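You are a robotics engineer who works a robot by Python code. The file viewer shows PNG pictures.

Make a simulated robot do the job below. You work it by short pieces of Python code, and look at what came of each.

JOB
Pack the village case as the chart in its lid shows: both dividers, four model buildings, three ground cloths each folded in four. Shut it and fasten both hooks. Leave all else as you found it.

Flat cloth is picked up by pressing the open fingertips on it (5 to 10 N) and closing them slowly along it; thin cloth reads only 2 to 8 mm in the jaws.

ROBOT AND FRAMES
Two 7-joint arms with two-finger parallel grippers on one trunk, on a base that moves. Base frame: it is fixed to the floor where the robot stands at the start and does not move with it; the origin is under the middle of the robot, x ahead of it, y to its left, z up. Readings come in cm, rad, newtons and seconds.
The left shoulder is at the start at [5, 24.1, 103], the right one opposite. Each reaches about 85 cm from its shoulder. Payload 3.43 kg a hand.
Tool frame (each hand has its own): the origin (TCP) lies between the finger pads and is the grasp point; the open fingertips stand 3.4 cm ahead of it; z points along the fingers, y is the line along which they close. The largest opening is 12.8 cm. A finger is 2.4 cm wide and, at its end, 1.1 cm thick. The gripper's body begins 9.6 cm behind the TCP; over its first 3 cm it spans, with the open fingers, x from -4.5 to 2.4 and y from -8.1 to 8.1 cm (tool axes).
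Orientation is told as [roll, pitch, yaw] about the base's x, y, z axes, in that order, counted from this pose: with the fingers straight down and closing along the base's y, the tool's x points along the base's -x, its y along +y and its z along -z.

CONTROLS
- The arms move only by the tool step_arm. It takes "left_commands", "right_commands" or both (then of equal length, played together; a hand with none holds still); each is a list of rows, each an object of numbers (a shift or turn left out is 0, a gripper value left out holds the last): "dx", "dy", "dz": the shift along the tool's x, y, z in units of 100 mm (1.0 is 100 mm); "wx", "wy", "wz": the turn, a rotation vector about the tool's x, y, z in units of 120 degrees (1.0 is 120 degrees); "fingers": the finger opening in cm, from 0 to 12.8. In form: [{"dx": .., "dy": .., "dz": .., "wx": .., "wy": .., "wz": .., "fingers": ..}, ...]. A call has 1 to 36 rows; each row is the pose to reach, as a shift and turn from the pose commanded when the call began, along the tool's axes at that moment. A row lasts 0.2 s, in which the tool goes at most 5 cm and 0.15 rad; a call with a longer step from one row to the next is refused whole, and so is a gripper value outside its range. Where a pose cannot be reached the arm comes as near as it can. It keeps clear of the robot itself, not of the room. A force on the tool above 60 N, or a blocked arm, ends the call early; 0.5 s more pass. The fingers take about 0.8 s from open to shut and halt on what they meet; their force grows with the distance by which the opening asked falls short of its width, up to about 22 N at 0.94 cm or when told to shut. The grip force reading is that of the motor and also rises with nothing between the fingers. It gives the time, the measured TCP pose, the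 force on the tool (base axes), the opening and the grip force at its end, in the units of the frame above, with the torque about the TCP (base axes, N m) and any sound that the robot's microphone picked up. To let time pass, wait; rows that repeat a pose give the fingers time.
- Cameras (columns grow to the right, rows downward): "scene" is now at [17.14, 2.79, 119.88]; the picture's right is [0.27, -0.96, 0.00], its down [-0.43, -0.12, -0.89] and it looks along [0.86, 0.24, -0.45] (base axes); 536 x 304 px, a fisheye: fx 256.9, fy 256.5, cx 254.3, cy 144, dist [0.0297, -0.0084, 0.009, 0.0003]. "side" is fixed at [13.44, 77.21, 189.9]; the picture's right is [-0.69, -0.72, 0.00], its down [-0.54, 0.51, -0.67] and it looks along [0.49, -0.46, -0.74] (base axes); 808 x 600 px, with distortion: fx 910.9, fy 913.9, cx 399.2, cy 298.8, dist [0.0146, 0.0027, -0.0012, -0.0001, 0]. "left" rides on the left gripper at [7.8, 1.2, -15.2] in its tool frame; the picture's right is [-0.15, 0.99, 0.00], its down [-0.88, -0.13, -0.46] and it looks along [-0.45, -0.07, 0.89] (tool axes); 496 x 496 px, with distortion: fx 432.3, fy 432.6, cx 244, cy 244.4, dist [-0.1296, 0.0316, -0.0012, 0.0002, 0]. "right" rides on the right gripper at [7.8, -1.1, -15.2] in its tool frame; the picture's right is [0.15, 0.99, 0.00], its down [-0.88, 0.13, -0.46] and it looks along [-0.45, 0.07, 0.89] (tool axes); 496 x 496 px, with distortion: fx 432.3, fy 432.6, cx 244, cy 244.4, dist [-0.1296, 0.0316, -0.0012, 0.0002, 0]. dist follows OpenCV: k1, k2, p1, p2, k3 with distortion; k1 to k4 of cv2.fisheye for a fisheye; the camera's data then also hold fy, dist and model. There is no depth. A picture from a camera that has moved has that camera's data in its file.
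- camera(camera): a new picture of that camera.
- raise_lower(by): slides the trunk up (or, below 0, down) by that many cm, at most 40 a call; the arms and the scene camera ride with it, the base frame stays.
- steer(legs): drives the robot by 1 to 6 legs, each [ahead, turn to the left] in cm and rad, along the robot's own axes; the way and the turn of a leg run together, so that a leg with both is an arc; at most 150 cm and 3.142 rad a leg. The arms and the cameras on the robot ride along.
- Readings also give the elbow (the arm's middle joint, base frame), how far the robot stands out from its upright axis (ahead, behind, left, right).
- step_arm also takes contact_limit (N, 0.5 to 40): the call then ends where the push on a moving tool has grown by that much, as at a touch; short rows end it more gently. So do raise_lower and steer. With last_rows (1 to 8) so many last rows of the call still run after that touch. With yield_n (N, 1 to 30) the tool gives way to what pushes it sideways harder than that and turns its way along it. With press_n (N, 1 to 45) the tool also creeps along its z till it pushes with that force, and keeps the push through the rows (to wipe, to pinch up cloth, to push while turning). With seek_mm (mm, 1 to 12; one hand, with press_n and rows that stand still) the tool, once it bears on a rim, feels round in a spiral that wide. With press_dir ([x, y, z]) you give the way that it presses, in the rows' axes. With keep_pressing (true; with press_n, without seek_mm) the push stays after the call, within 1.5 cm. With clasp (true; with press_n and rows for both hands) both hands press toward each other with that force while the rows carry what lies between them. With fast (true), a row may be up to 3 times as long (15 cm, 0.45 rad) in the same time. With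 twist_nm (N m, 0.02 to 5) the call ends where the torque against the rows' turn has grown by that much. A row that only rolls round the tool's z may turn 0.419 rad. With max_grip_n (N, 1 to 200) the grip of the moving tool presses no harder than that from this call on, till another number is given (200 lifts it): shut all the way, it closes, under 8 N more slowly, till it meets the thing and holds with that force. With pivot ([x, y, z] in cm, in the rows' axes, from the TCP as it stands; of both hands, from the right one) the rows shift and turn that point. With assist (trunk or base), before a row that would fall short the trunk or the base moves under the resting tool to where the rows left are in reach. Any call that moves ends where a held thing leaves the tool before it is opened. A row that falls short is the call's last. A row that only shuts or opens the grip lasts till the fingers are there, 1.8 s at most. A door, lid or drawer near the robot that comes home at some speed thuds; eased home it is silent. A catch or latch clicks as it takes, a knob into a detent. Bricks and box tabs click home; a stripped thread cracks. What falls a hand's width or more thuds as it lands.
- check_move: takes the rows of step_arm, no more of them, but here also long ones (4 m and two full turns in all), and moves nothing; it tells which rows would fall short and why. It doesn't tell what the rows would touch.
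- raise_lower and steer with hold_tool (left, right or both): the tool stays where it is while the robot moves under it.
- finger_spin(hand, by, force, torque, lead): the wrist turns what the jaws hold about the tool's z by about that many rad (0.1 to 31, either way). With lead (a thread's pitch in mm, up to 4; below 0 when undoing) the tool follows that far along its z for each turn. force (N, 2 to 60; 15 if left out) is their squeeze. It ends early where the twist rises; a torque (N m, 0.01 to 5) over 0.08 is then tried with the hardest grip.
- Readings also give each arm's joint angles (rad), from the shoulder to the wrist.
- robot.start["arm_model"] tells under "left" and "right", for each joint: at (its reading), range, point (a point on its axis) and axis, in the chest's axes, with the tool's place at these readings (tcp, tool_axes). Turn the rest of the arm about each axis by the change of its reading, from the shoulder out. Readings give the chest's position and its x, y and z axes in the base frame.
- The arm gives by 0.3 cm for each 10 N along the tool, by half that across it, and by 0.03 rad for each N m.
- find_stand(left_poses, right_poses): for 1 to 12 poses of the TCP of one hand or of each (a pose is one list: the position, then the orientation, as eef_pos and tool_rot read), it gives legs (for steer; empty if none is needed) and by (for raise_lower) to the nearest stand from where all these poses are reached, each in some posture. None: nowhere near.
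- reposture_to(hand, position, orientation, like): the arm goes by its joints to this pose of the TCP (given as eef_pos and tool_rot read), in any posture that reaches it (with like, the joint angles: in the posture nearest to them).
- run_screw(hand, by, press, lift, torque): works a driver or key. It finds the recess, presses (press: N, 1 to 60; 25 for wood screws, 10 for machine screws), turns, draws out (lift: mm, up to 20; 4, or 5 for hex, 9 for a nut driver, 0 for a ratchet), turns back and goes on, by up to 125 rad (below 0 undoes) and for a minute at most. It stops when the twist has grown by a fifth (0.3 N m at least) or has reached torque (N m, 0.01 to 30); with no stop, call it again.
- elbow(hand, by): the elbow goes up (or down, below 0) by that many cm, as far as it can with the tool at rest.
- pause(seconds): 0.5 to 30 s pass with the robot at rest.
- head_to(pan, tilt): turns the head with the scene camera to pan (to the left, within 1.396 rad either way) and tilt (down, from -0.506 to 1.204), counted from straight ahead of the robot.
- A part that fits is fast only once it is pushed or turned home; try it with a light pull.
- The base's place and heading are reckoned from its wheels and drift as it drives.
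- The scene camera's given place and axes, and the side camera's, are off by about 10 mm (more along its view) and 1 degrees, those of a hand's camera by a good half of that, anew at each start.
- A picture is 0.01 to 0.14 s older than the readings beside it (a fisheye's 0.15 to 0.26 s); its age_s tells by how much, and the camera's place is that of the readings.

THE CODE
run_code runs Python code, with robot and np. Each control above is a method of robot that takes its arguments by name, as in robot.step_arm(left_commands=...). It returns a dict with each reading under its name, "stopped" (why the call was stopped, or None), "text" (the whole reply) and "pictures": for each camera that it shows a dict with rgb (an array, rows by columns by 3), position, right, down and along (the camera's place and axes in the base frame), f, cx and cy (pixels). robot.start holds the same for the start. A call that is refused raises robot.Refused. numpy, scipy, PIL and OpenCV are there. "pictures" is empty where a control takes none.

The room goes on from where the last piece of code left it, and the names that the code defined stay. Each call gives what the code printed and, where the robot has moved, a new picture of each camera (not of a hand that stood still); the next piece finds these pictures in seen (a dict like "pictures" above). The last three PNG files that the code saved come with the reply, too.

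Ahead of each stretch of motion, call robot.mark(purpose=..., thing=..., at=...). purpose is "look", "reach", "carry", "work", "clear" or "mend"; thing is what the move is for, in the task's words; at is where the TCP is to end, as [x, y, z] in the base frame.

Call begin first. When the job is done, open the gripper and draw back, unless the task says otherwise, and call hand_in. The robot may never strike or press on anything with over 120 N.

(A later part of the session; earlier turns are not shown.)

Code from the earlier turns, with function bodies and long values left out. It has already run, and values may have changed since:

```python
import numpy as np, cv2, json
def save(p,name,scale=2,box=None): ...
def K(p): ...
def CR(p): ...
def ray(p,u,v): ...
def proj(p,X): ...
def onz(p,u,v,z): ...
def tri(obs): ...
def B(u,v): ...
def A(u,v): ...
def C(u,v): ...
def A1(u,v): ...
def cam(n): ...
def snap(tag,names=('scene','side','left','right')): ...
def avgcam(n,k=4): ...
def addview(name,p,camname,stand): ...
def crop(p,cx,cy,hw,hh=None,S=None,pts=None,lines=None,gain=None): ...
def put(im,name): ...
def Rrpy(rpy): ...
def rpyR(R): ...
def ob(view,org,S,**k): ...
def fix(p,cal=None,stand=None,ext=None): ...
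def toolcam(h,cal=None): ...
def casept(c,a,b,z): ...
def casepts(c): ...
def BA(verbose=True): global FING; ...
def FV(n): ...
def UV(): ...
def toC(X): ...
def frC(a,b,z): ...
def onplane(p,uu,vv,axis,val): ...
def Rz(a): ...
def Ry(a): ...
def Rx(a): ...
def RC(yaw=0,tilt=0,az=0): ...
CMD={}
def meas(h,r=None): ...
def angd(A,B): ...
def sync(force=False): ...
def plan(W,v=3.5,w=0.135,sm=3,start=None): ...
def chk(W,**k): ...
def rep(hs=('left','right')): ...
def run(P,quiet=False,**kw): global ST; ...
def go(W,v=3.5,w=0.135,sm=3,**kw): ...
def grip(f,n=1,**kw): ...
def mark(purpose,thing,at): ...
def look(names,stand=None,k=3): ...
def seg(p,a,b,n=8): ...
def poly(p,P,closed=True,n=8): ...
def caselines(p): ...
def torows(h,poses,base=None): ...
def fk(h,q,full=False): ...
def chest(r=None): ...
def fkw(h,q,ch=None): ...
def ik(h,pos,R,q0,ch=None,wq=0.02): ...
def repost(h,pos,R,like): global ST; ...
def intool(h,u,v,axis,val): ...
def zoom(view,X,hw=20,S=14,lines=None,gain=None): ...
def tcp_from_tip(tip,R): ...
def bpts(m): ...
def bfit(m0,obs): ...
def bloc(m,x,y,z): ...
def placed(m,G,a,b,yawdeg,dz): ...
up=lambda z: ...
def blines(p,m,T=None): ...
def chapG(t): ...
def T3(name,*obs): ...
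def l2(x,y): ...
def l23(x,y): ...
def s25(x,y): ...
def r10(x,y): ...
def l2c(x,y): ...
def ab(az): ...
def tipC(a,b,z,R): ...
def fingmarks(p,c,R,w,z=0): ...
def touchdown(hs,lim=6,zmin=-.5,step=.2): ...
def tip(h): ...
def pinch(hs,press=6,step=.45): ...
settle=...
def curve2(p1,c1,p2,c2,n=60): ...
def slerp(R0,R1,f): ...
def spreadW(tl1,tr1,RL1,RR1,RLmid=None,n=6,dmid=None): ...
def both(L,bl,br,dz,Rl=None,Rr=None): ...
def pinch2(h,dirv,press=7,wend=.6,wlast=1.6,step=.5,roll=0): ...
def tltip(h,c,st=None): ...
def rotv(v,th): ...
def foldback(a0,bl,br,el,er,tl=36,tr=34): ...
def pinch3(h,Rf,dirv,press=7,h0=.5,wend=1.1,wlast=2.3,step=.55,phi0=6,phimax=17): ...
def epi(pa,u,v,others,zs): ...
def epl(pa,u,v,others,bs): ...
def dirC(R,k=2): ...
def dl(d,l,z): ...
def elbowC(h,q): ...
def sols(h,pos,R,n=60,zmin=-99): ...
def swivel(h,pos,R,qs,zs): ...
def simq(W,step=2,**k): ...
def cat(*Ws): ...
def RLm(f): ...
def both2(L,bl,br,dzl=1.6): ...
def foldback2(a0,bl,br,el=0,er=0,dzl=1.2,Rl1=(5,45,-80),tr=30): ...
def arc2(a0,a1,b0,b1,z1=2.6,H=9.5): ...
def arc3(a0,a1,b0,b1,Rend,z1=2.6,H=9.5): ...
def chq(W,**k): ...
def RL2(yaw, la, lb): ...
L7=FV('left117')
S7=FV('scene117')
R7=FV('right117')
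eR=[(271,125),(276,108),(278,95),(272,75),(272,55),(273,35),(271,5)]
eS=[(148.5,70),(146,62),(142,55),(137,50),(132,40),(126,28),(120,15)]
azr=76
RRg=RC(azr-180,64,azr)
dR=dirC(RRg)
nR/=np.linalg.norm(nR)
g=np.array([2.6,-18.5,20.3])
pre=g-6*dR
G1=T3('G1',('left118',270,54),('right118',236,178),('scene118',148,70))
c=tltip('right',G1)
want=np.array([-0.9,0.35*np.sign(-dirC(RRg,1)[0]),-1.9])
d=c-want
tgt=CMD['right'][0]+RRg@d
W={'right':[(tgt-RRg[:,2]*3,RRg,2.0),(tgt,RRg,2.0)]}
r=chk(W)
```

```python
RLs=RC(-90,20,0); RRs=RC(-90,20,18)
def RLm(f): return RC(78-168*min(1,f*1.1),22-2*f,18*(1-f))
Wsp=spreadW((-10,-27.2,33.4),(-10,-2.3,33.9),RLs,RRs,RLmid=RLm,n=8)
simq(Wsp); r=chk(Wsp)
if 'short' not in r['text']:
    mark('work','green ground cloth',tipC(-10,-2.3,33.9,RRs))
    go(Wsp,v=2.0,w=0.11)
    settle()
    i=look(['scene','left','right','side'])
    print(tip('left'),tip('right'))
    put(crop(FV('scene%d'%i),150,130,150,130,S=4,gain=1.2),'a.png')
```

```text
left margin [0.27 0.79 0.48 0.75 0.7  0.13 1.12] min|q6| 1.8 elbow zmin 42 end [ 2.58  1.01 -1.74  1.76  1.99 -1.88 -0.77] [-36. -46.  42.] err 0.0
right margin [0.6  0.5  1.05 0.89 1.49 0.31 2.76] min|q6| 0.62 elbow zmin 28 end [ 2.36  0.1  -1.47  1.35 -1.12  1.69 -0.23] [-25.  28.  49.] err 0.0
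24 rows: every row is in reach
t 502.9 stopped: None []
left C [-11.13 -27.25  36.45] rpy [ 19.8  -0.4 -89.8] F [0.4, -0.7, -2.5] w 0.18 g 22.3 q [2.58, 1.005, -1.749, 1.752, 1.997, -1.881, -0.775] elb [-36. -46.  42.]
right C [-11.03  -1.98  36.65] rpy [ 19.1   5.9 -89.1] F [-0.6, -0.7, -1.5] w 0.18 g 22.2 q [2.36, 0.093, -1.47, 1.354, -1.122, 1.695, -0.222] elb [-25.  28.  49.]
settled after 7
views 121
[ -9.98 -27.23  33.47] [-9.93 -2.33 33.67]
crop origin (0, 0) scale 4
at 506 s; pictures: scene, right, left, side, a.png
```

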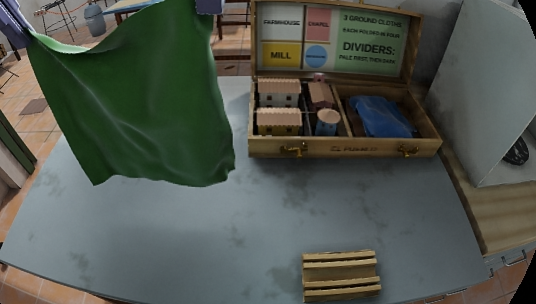

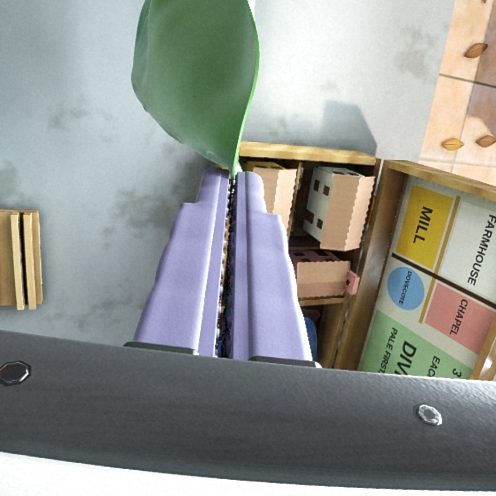

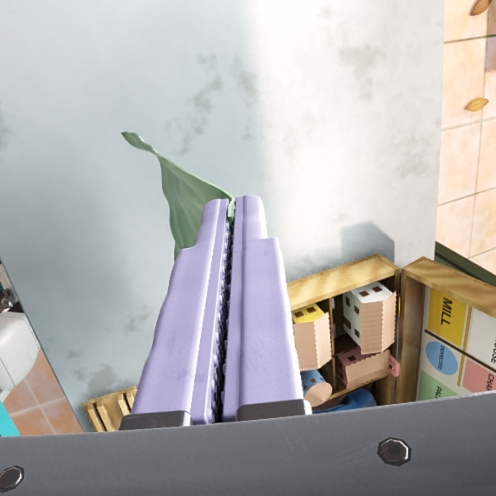

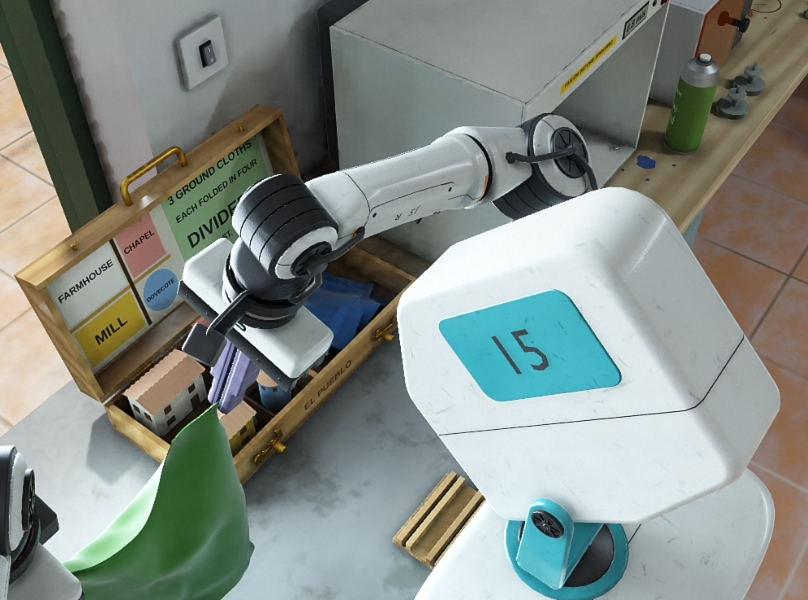

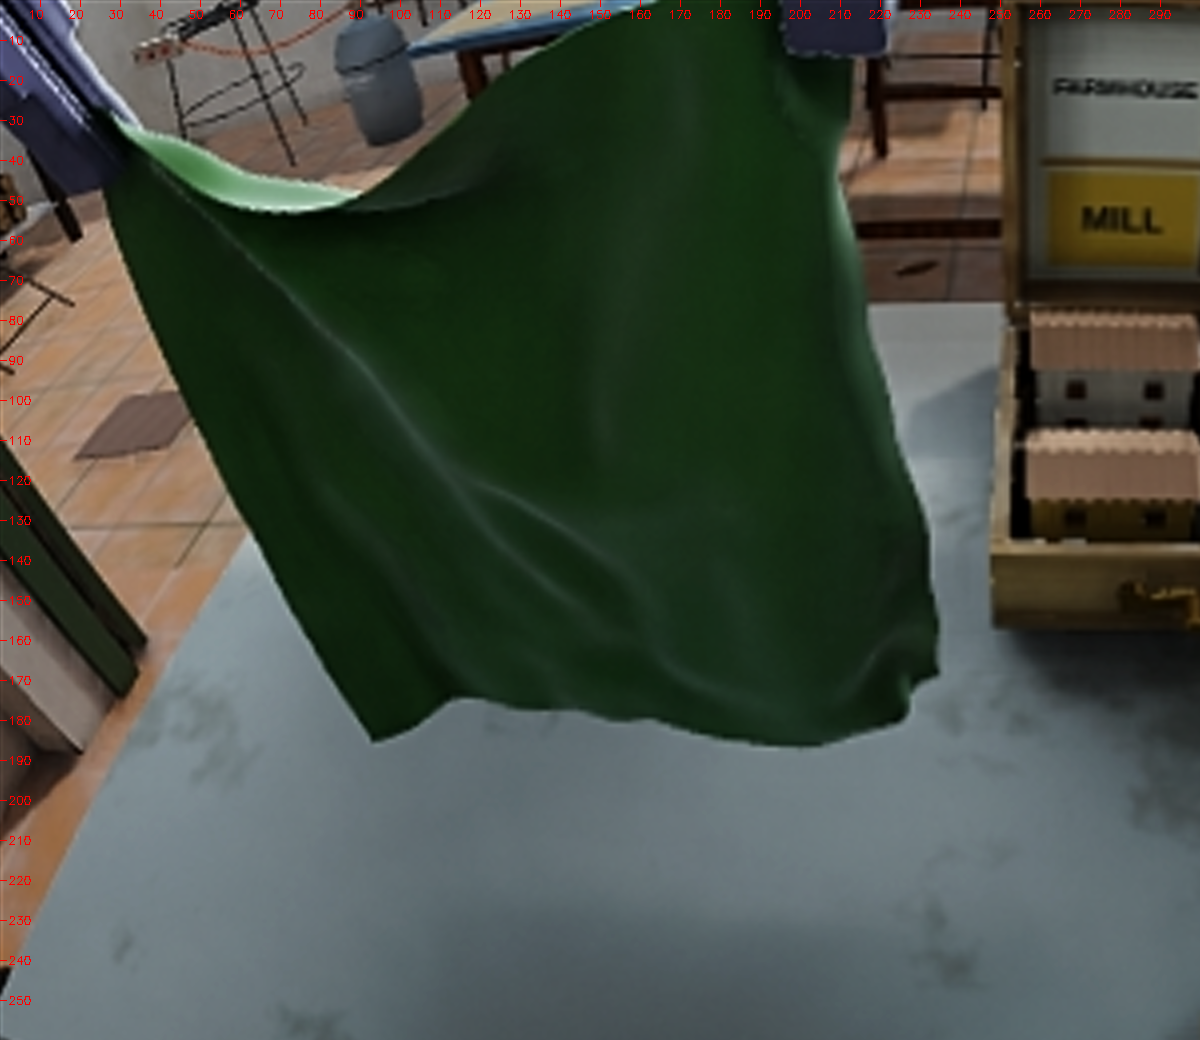

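```python
bl,br=-28.6,-1.6
RRa=RC(-90,16,30)
W=both2([(-14.0,30.6,1.0,RLs,RRa)],bl,br,-0.6)
r=chk(W)
if 'short' not in r['text']:
    go(W)
    settle()
    i=look(['scene','left','right','side'])
    print(tip('left'),tip('right'))
    put(crop(FV('scene%d'%i),150,130,150,130,S=4,gain=1.2),'a.png')
```

```text
8 rows: every row is in reach
t 507.7 stopped: None []
left C [-15.19 -28.65  33.02] rpy [ 19.9  -0.1 -90. ] F [0.3, 1.4, -1.7] w 0.18 g 22.5 q [2.599, 1.166, -1.724, 1.963, 2.009, -1.901, -0.712] elb [-38. -49.  39.]
right C [-14.72  -1.26  33.42] rpy [ 13.7   7.7 -89. ] F [1.0, 0.4, 0.3] w 0.18 g 22.3 q [2.33, 0.171, -1.461, 1.532, -1.037, 1.635, -0.119] elb [-24.  31.  48.]
settled after 3
views 122
[-14.04 -28.65  30.04] [-13.92  -1.72  30.36]
crop origin (0, 0) scale 4
at 509 s; pictures: scene, right, left, side, a.png
```

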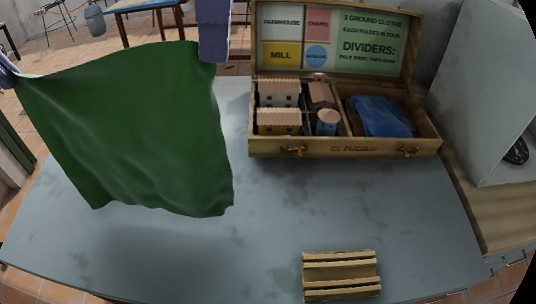

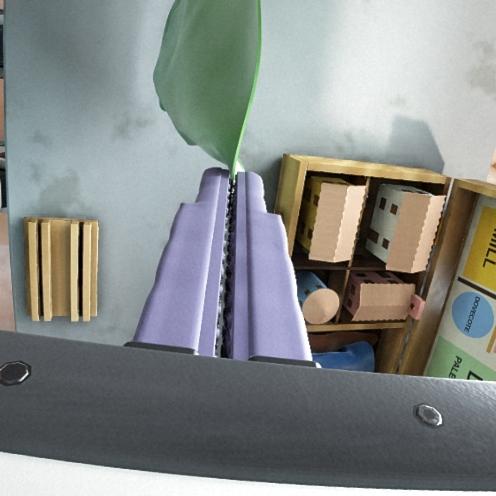

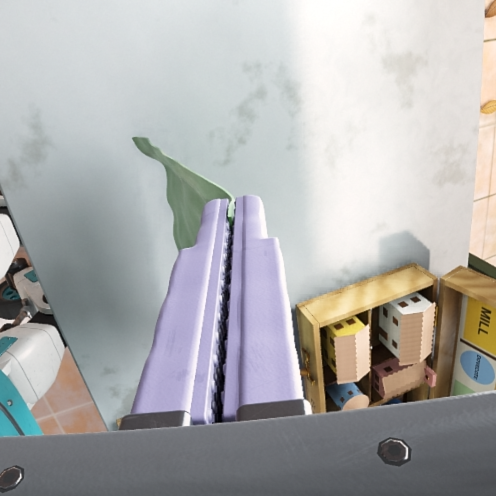

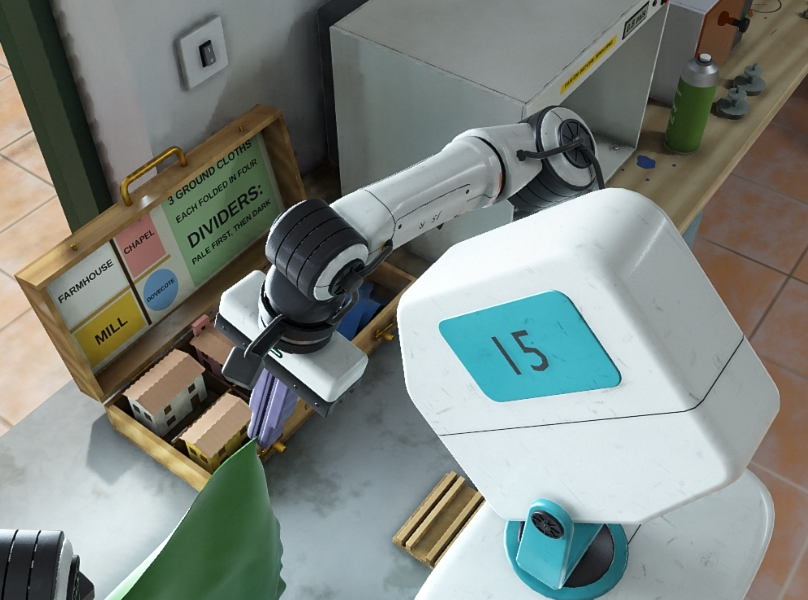

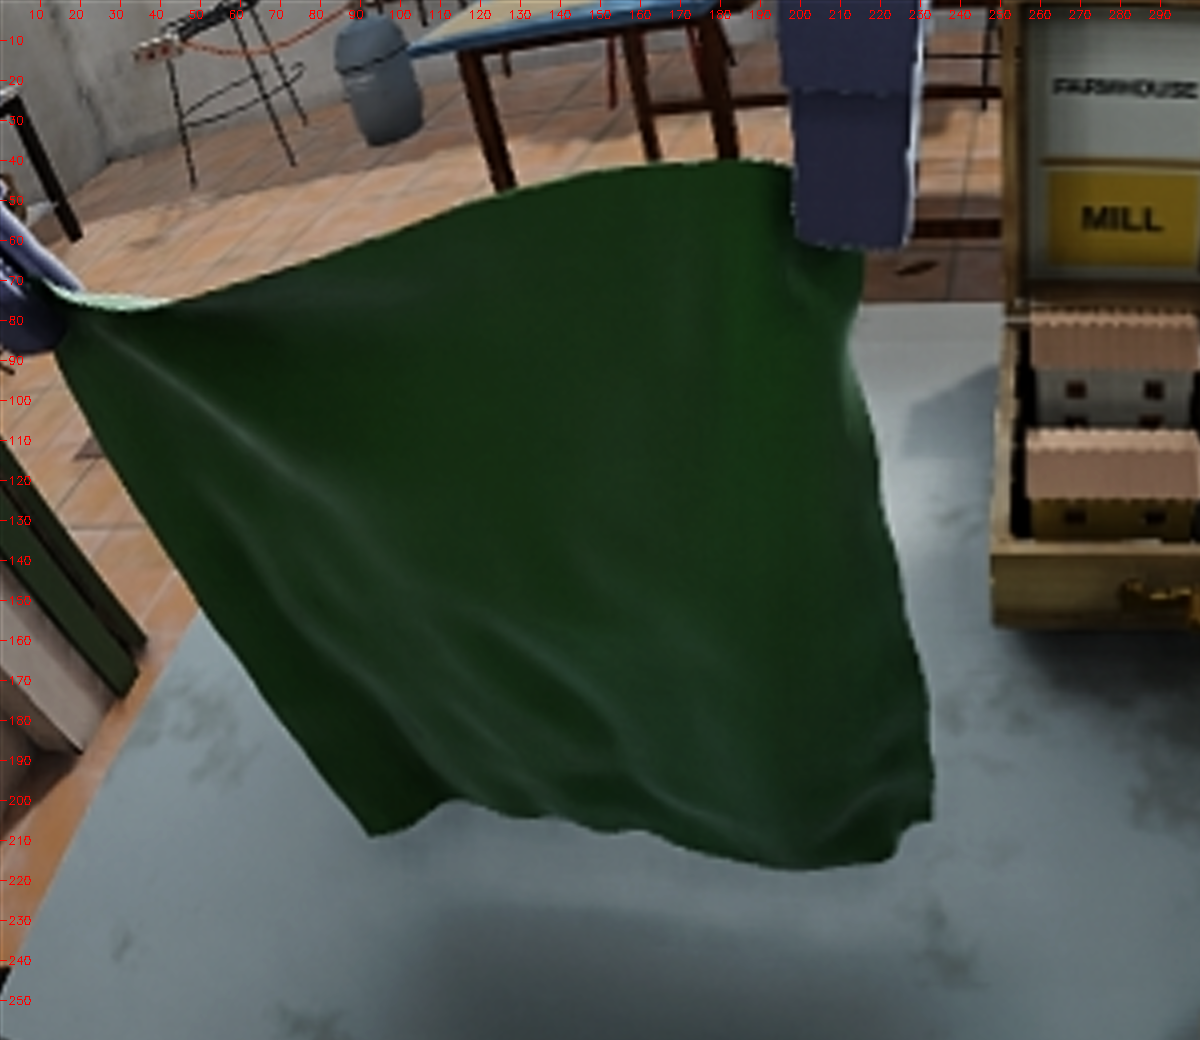

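```python
T3('BL',('scene122',93,209),('left122',133,138))
T3('BR',('scene122',233,205),('right122',188,143))
T3('BR',('scene122',233,205),('side122',286,592))
T3('low',('scene122',222,215),('right122',160,108))
S2=FV('scene122')
for uv in [(20,75),(40,77),(80,65),(120,50),(160,41),(195,42)]: print(np.round(onplane(S2,*uv,0,-13.7),1))
put(crop(FV('right122'),200,100,70,100,S=4,gain=1.2),'a.png')
```

```text
BL [-16.  -28.3   2.9] [0.2 0.2]
BR [-12.2  -1.3   2.1] [1.01 1.01]
BR [-12.9  -2.9  -0.4] [1.46 1.46]
low [-15.   -3.8   2.3] [0.03 0.03]
[-13.7 -27.3  30.3]
[-13.7 -23.8  29.5]
[-13.7 -16.7  30.2]
[-13.7 -11.1  31.2]
[-13.7  -6.7  31.7]
[-13.7  -3.4  31.3]
crop origin (130, 0) scale 4
at 509 s; pictures: a.png
```

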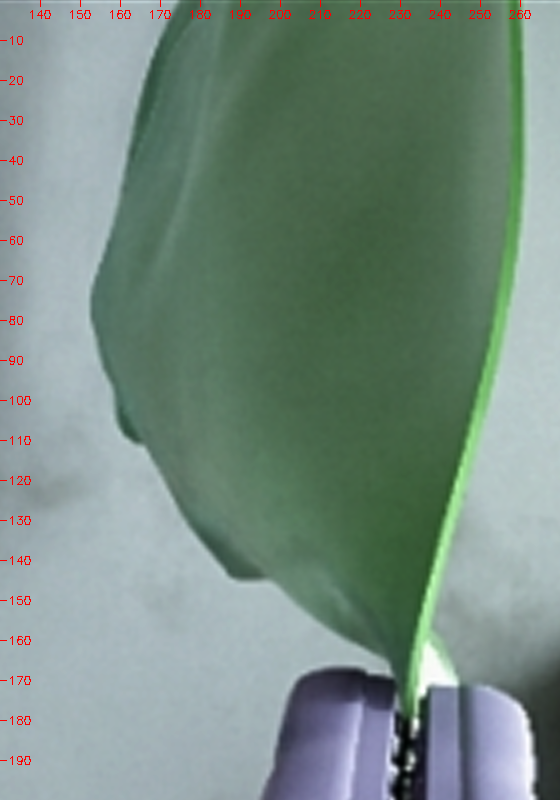

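```python
bl,br=-28.8,-1.6
Wlay=both2([(-12.0,27.5,1.3,RLs,RRs),(-7.0,23.1,1.8,RLs,RRs),(1.0,15.3,1.8,RLs,RRs)],bl,br,-0.5)
simq(Wlay); r=chk(Wlay)
if 'short' not in r['text']:
    mark('work','green ground cloth',tipC(1.0,br,15.3,RRs))
    go(Wlay)
    i=look(['scene','left','right','side'])
    print(tip('left'),tip('right'))
    put(crop(FV('scene%d'%i),160,170,130,90,S=5,gain=1.2),'a.png')
    put(crop(FV('side%d'%i),200,520,110,80,S=5,gain=1.2),'b.png')
```

```text
left margin [0.38 1.38 0.63 0.52 0.86 0.12 2.16] min|q6| 1.42 elbow zmin 36 end [ 2.2   1.06 -1.94  1.82  1.67 -1.42 -0.84] [-32. -47.  36.] err 0.0
right margin [0.63 0.53 0.83 0.89 1.48 0.38 2.73] min|q6| 1.34 elbow zmin 40 end [ 2.04  0.13 -1.73  1.44 -1.39  1.34 -0.27] [-19.  29.  40.] err 0.0
15 rows: every row is in reach
t 512.0 stopped: None []
left C [ -0.19 -28.78  17.78] rpy [ 19.8   0.1 -90.3] F [-0.3, 0.7, -2.3] w 0.18 g 21.9 q [2.201, 1.059, -1.944, 1.815, 1.674, -1.419, -0.846] elb [-32. -47.  36.]
right C [-0.07 -1.23 18.01] rpy [ 19.2   5.9 -88.9] F [-0.3, -0.6, 0.5] w 0.18 g 21.9 q [2.023, 0.129, -1.721, 1.449, -1.408, 1.349, -0.265] elb [-18.  29.  40.]
views 123
[  0.97 -28.78  14.8 ] [ 1.04 -1.58 15.03]
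crop origin (30, 80) scale 5
crop origin (90, 440) scale 5
at 513 s; pictures: scene, right, left, side, a.png, b.png
```

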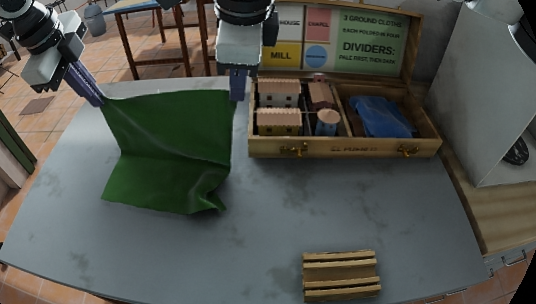

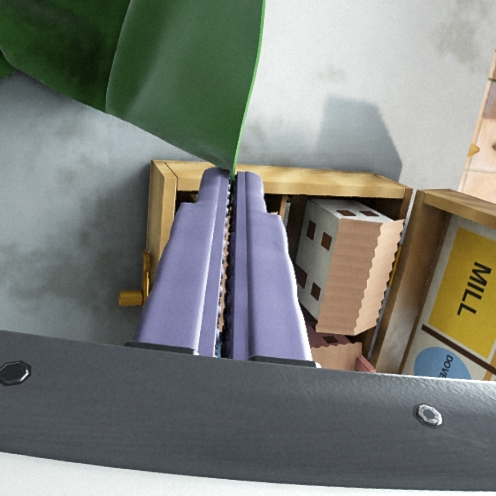

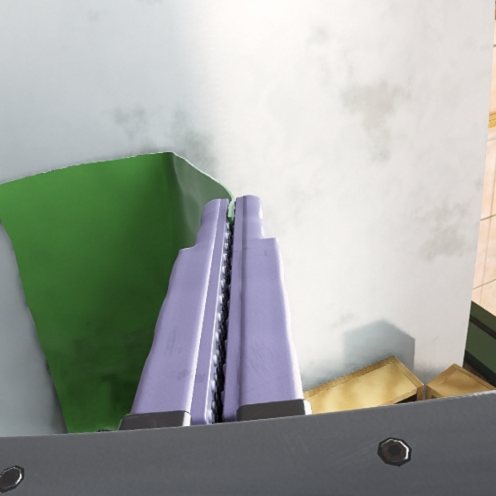

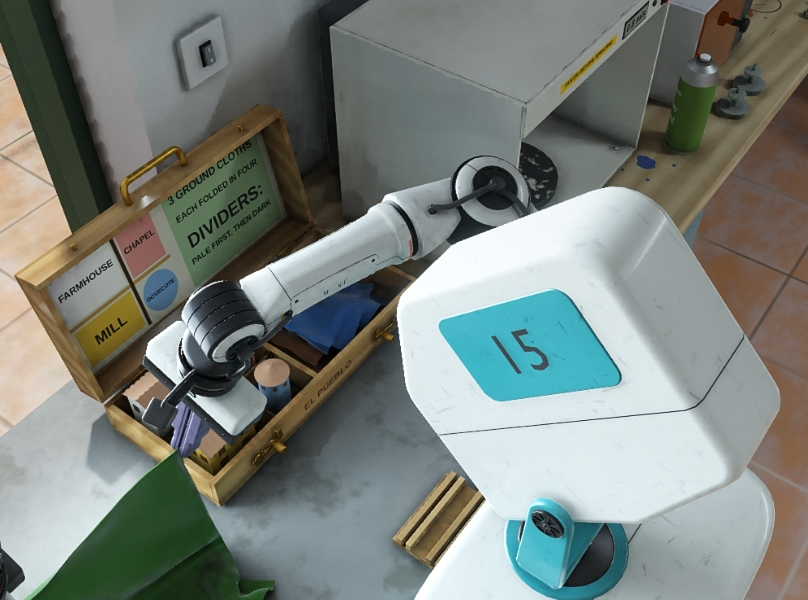

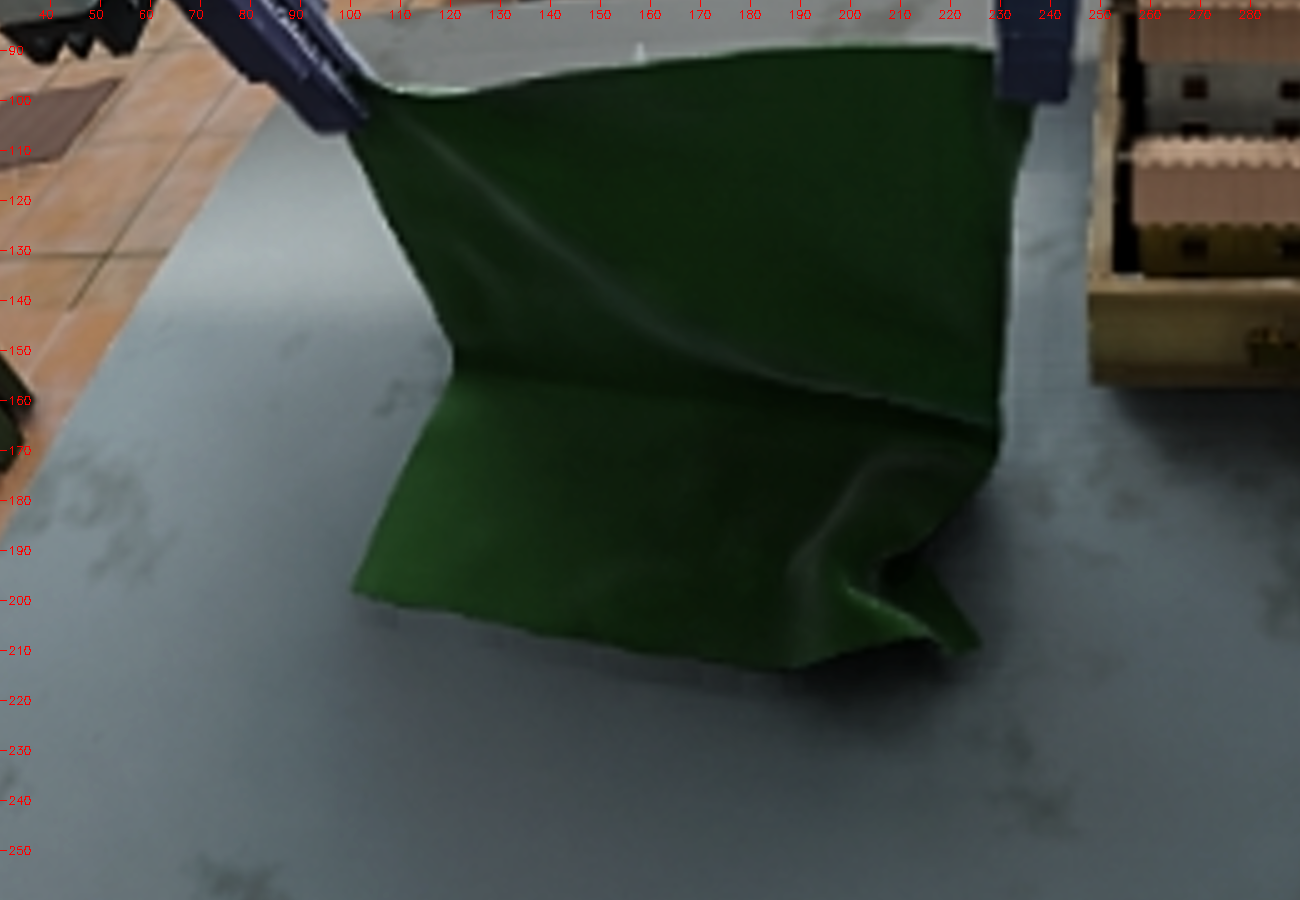

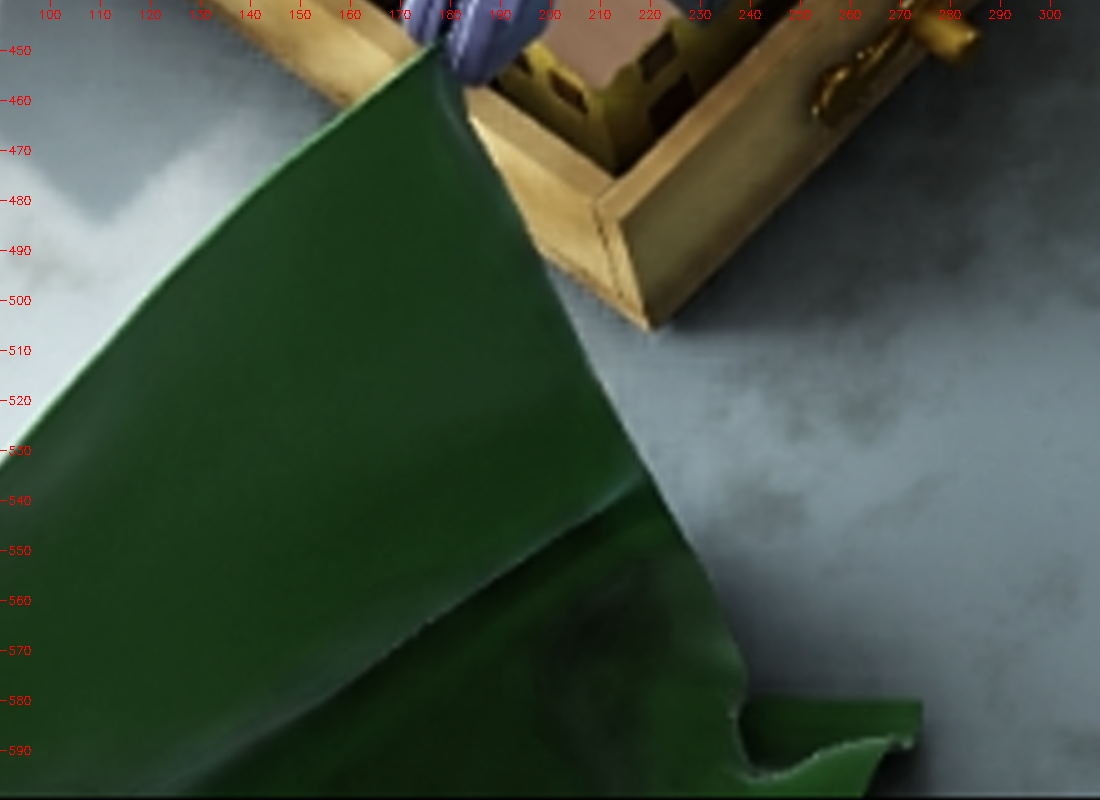

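```python
for a_,b_ in [((226,209),(275,580)),((219,211),(273,589)),((215,207),(268,587)),((200,198),(242,596)),((206,194),(237,583)),((214,190),(240,577)),((230,168),(220,534)),((212,192),(240,580))]:
    T3(str(a_),('scene123',*a_),('side123',*b_))
S3=FV('scene123')
for uv in [(101,198),(188,213),(121,153)]: print(np.round(onplane(S3,*uv,2,0),1))
put(crop(S3,208,192,30,28,S=14,gain=3.0),'a.png')
put(crop(FV('side123'),245,570,40,30,S=12,gain=2.5),'b.png')
put(crop(FV('right123'),60,70,60,70,S=6,gain=2.0),'c.png')
```

```text
(226, 209) [-12.7  -3.5   0.4] [0.03 0.03]
(219, 211) [-13.4  -4.7   0.9] [0. 0.]
(215, 207) [-13.3  -5.2   2.2] [0.03 0.03]
(200, 198) [-11.8  -8.    2.6] [0.07 0.07]
(206, 194) [-10.2  -7.1   2. ] [0.35 0.35]
(214, 190) [-9.3 -6.   1.3] [0.03 0.03]
(230, 168) [-3.5 -3.4  1. ] [0.28 0.28]
(212, 192) [-9.6 -6.3  1.2] [0.06 0.06]
[-11.9 -29.9   0. ]
[-13.6 -10.4   0. ]
[  0.5 -29.7   0. ]
crop origin (178, 164) scale 14
crop origin (205, 540) scale 12
crop origin (0, 0) scale 6
at 513 s; pictures: a.png, b.png, c.png
```

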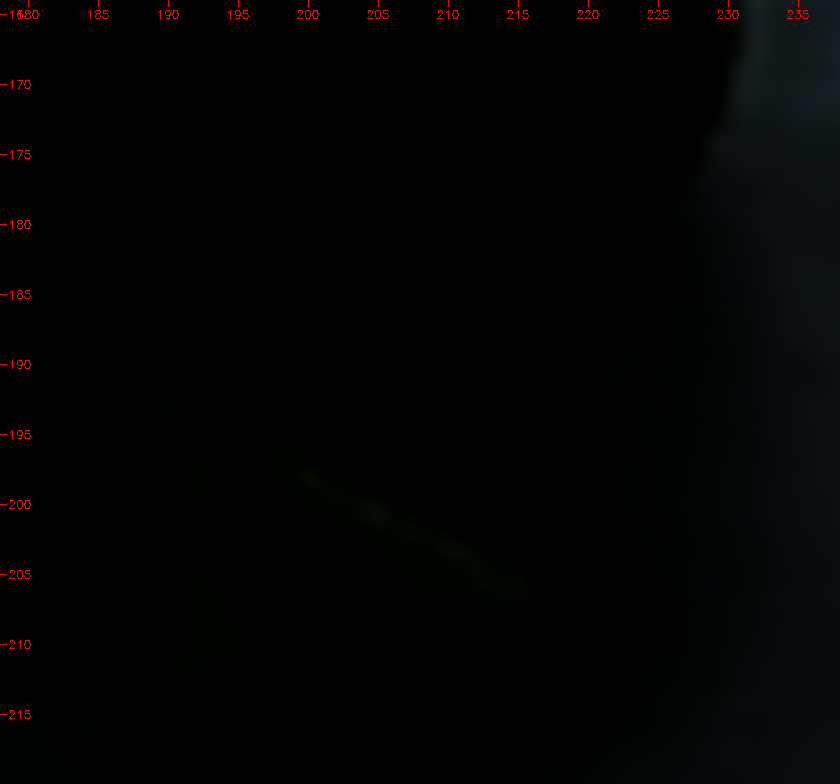

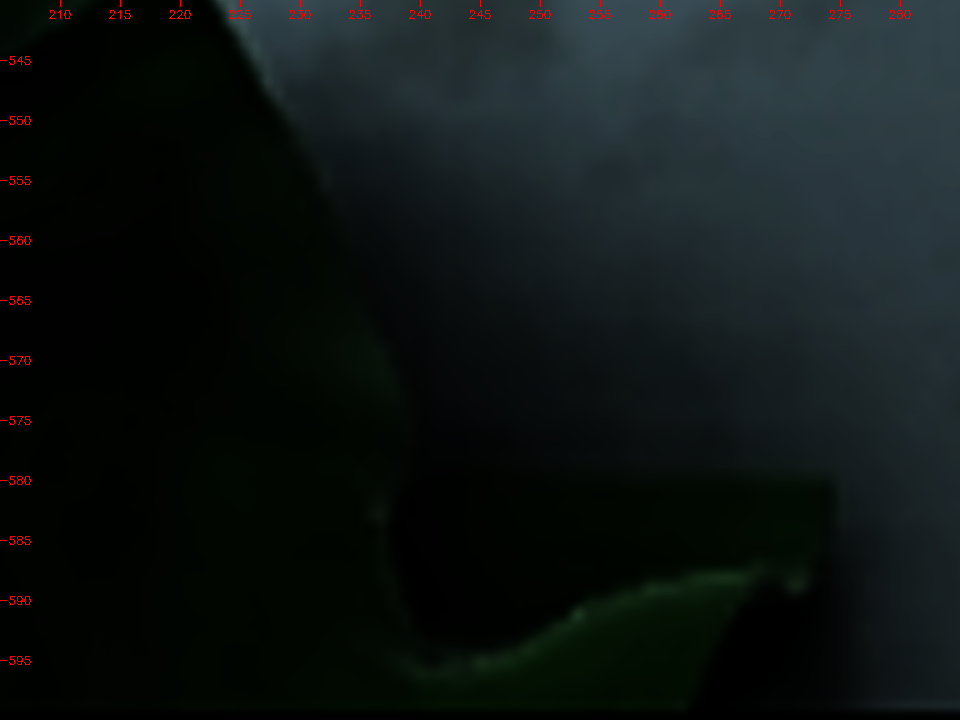

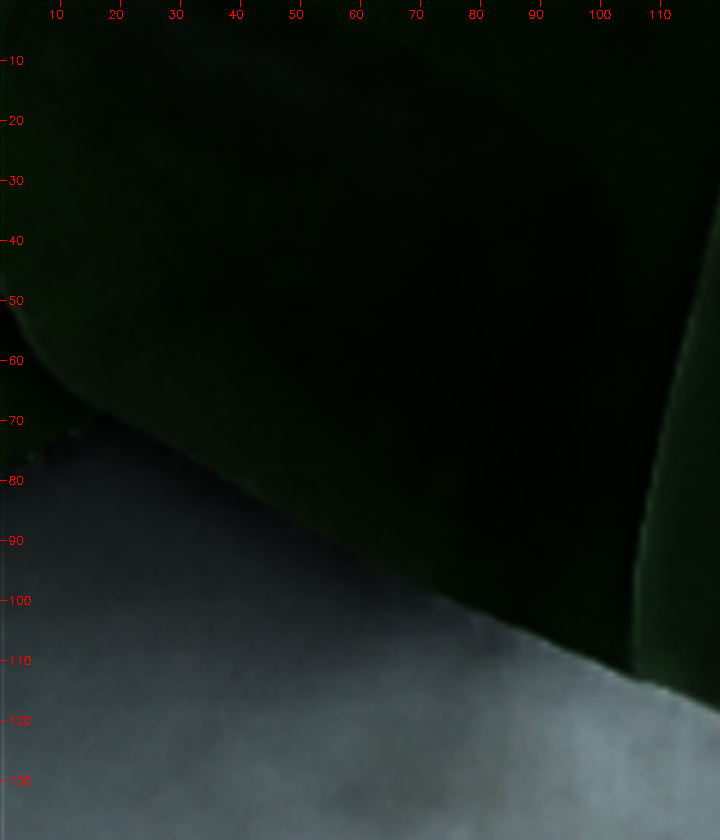

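```python
RL1=RC(-90,14,0);RR1=RC(-90,14,25)
W=both2([(0.5,23,1.8,RLs,RRs),(-1.0,31.3,1.5,RL1,RR1)],bl,br,-0.4)
simq(W); r=chk(W)
if 'short' not in r['text']:
    mark('mend','green ground cloth',W['right'][-1][0])
    go(W)
    settle()
    i=look(['scene','left','right','side'])
    print(tip('left'),tip('right'))
    put(crop(FV('scene%d'%i),150,100,130,100,S=4,gain=0.8),'a.png')
    put(crop(FV('side%d'%i),130,470,130,130,S=4,gain=0.8),'b.png')
```

```text
left margin [0.57 1.23 0.63 0.7  0.94 0.19 1.99] min|q6| 1.43 elbow zmin 36 end [ 2.4   0.83 -1.83  1.39  1.92 -1.82 -1.01] [-30. -43.  43.] err 0.0
right margin [0.75 0.38 0.85 0.91 1.47 0.27 2.46] min|q6| 1.36 elbow zmin 40 end [ 2.22 -0.02 -1.55  0.94 -1.17  1.74 -0.54] [-22.  25.  46.] err 0.0
12 rows: every row is in reach
t 515.5 stopped: None []
left C [ -1.79 -28.79  34.04] rpy [ 13.8  -0.3 -90.1] F [0.2, 0.0, -2.5] w 0.18 g 22.4 q [2.4, 0.829, -1.831, 1.382, 1.927, -1.82, -1.016] elb [-30. -43.  43.]
right C [-1.69 -1.33 34.07] rpy [ 12.8   5.4 -89.2] F [1.5, -0.2, -0.9] w 0.18 g 22.2 q [2.224, -0.03, -1.564, 0.942, -1.161, 1.73, -0.545] elb [-22.  24.  46.]
settled after 4
views 124
[ -0.97 -28.78  30.95] [-0.94 -1.65 30.98]
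crop origin (20, 0) scale 4
crop origin (0, 340) scale 4
at 517 s; pictures: scene, right, left, side, a.png, b.png
```

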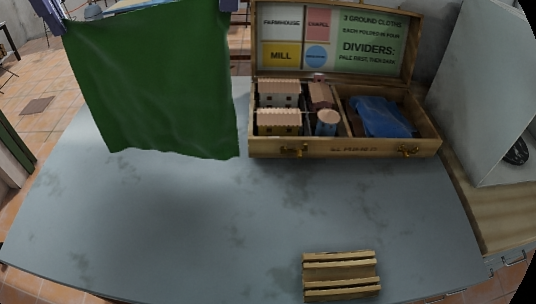

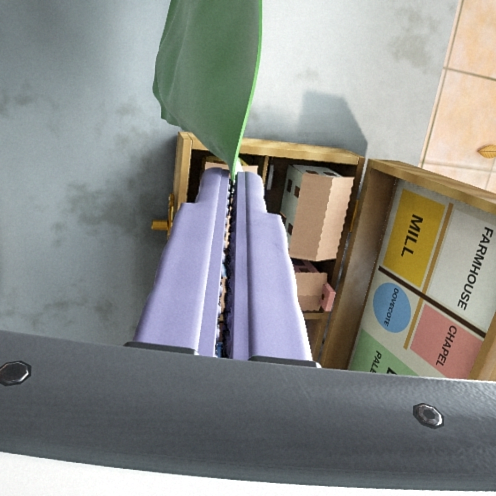

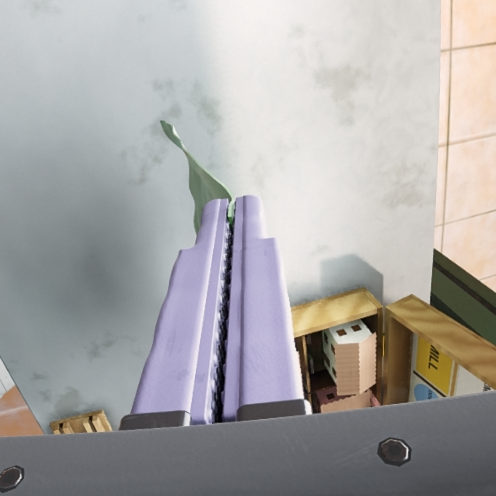

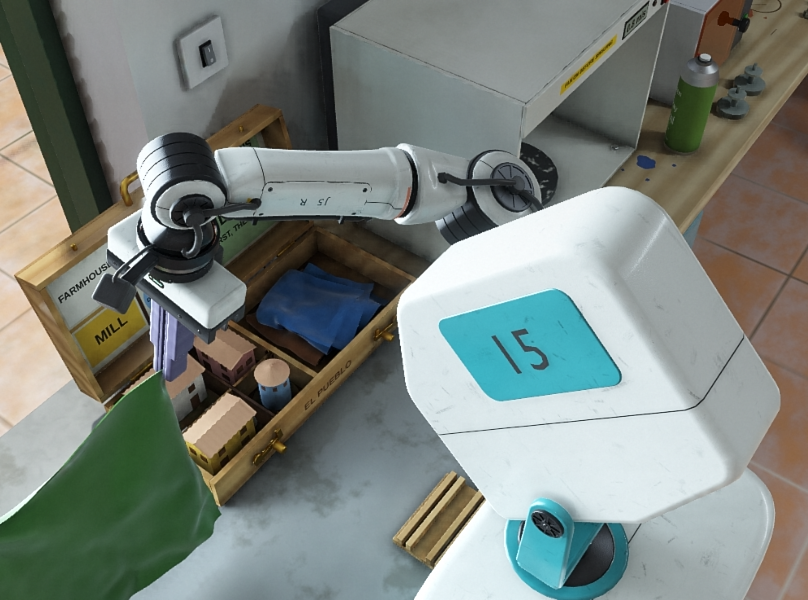

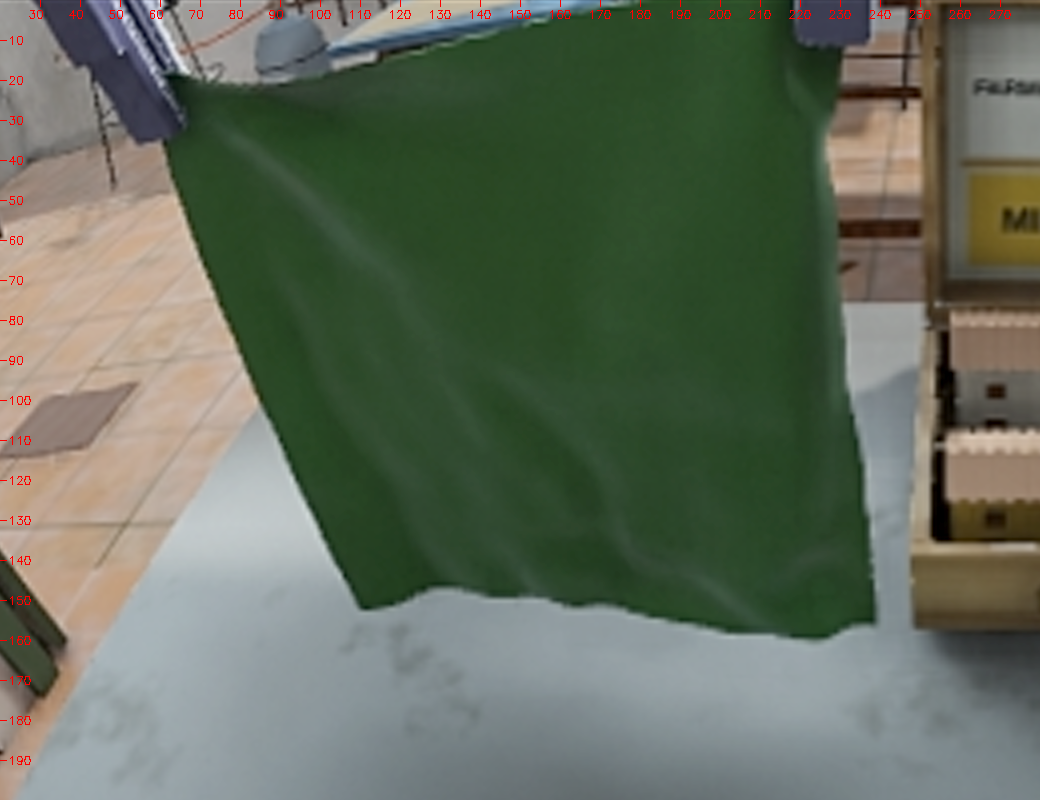

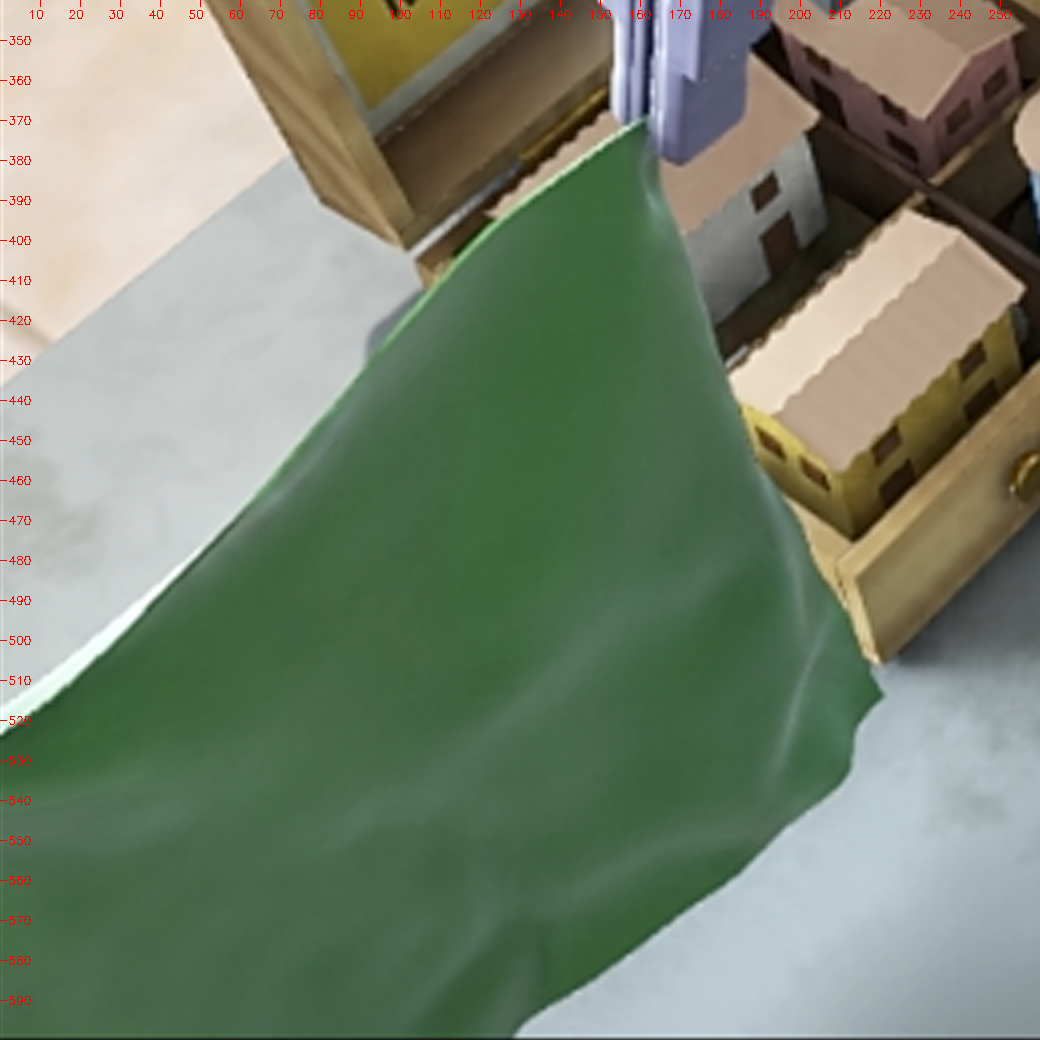

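```python
T3('BR',('scene124',239,155),('side124',221,513))
T3('lobe',('scene124',225,160),('side124',212,535))
T3('BL',('scene124',111,152),('left124',162,122))
S4=FV('scene124');D4=FV('side124')
print(curve2(D4,[(221,513),(214,522),(212,535),(197,547),(185,559),(165,572),(145,585),(130,597)],S4,[(239,155),(232,157),(225,160),(210,158),(195,156),(180,153),(170,151),(160,151),(150,149),(130,147),(111,152)]))
print(curve2(D4,[(221,513),(212,497),(200,470),(187,445),(177,415),(168,395)],S4,[(239,155),(237,130),(234,105),(231,80),(229,55),(227,35),(230,15)]))
```

```text
BR [-2.4 -1.7  3.3] [0.05 0.05]
lobe [-3.3 -4.4  2.8] [0.08 0.08]
BL [ -2.5 -29.3   3.9] [0.16 0.16]
[[ -2.59  -1.84   3.52   0.08]
 [ -2.19  -2.9    2.54   0.06]
 [ -3.96  -4.75   3.81   0.08]
 [ -3.41  -6.85   3.46   0.  ]
 [ -3.93  -9.09   4.51   0.02]
 [ -2.82 -11.46   3.72   0.04]
 [ -1.8  -13.86   3.09   0.06]
 [ -1.7  -15.98   3.49   0.04]]
[[-2.37 -1.69  3.25  0.1 ]
 [-1.48 -1.72  6.    0.14]
 [-0.94 -1.88 11.79  0.12]
 [-0.49 -2.21 17.26  0.1 ]
 [-0.35 -2.23 22.82  0.08]
 [-0.11 -2.37 26.45  0.04]]
at 517 s; pictures: none, as the robot has not moved
```

```python
RRa=RC(-90,14,35)
W1=both2([(-8,30.5,1.5,RLs,RRa),(-16,29.6,1.0,RLs,RRa)],bl,br,-0.5)
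W2=both2([(-13.5,27.8,0.9,RLs,RRa),(-9.5,25.8,1.3,RLs,RRs),(-4.7,22.2,1.6,RLs,RRs),(1.5,15.3,1.6,RLs,RRs)],bl,br,-0.6)
simq(cat(W1,W2)); r=chk(cat(W1,W2))
if 'short' not in r['text']:
    go(W1); settle()
    i=look(['scene','left','right'])
    put(crop(FV('scene%d'%i),150,150,130,100,S=4,gain=0.8),'b.png')
    put(crop(FV('right%d'%i),200,100,70,100,S=4,gain=0.9),'c.png')
    put(crop(FV('left%d'%i),180,170,70,70,S=4,gain=1.0),'a.png')
```

```text
left margin [0.34 1.25 0.61 0.47 0.84 0.11 2.  ] min|q6| 1.4 elbow zmin 36 end [ 2.2   1.05 -1.96  1.8   1.67 -1.4  -0.85] [-31. -47.  36.] err 0.0
right margin [0.65 0.39 0.83 0.91 1.47 0.28 2.47] min|q6| 1.34 elbow zmin 40 end [ 2.03  0.12 -1.73  1.42 -1.39  1.34 -0.28] [-18.  29.  40.] err 0.0
32 rows: every row is in reach
t 520.1 stopped: None []
left C [-17.16 -28.84  32.16] rpy [ 19.8   0.  -90.1] F [0.4, 0.1, -2.3] w 0.18 g 21.7 q [2.623, 1.216, -1.717, 2.039, 2.035, -1.916, -0.679] elb [-39. -50.  38.]
right C [-16.62  -1.22  32.4 ] rpy [ 11.3   7.8 -89.4] F [0.4, -0.3, -0.5] w 0.18 g 21.9 q [2.32, 0.183, -1.449, 1.59, -1.004, 1.625, -0.066] elb [-24.  31.  48.]
settled after 5
views 125
crop origin (20, 50) scale 4
crop origin (130, 0) scale 4
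crop origin (110, 100) scale 4
at 522 s; pictures: scene, right, left, side, b.png, c.png, a.png
```

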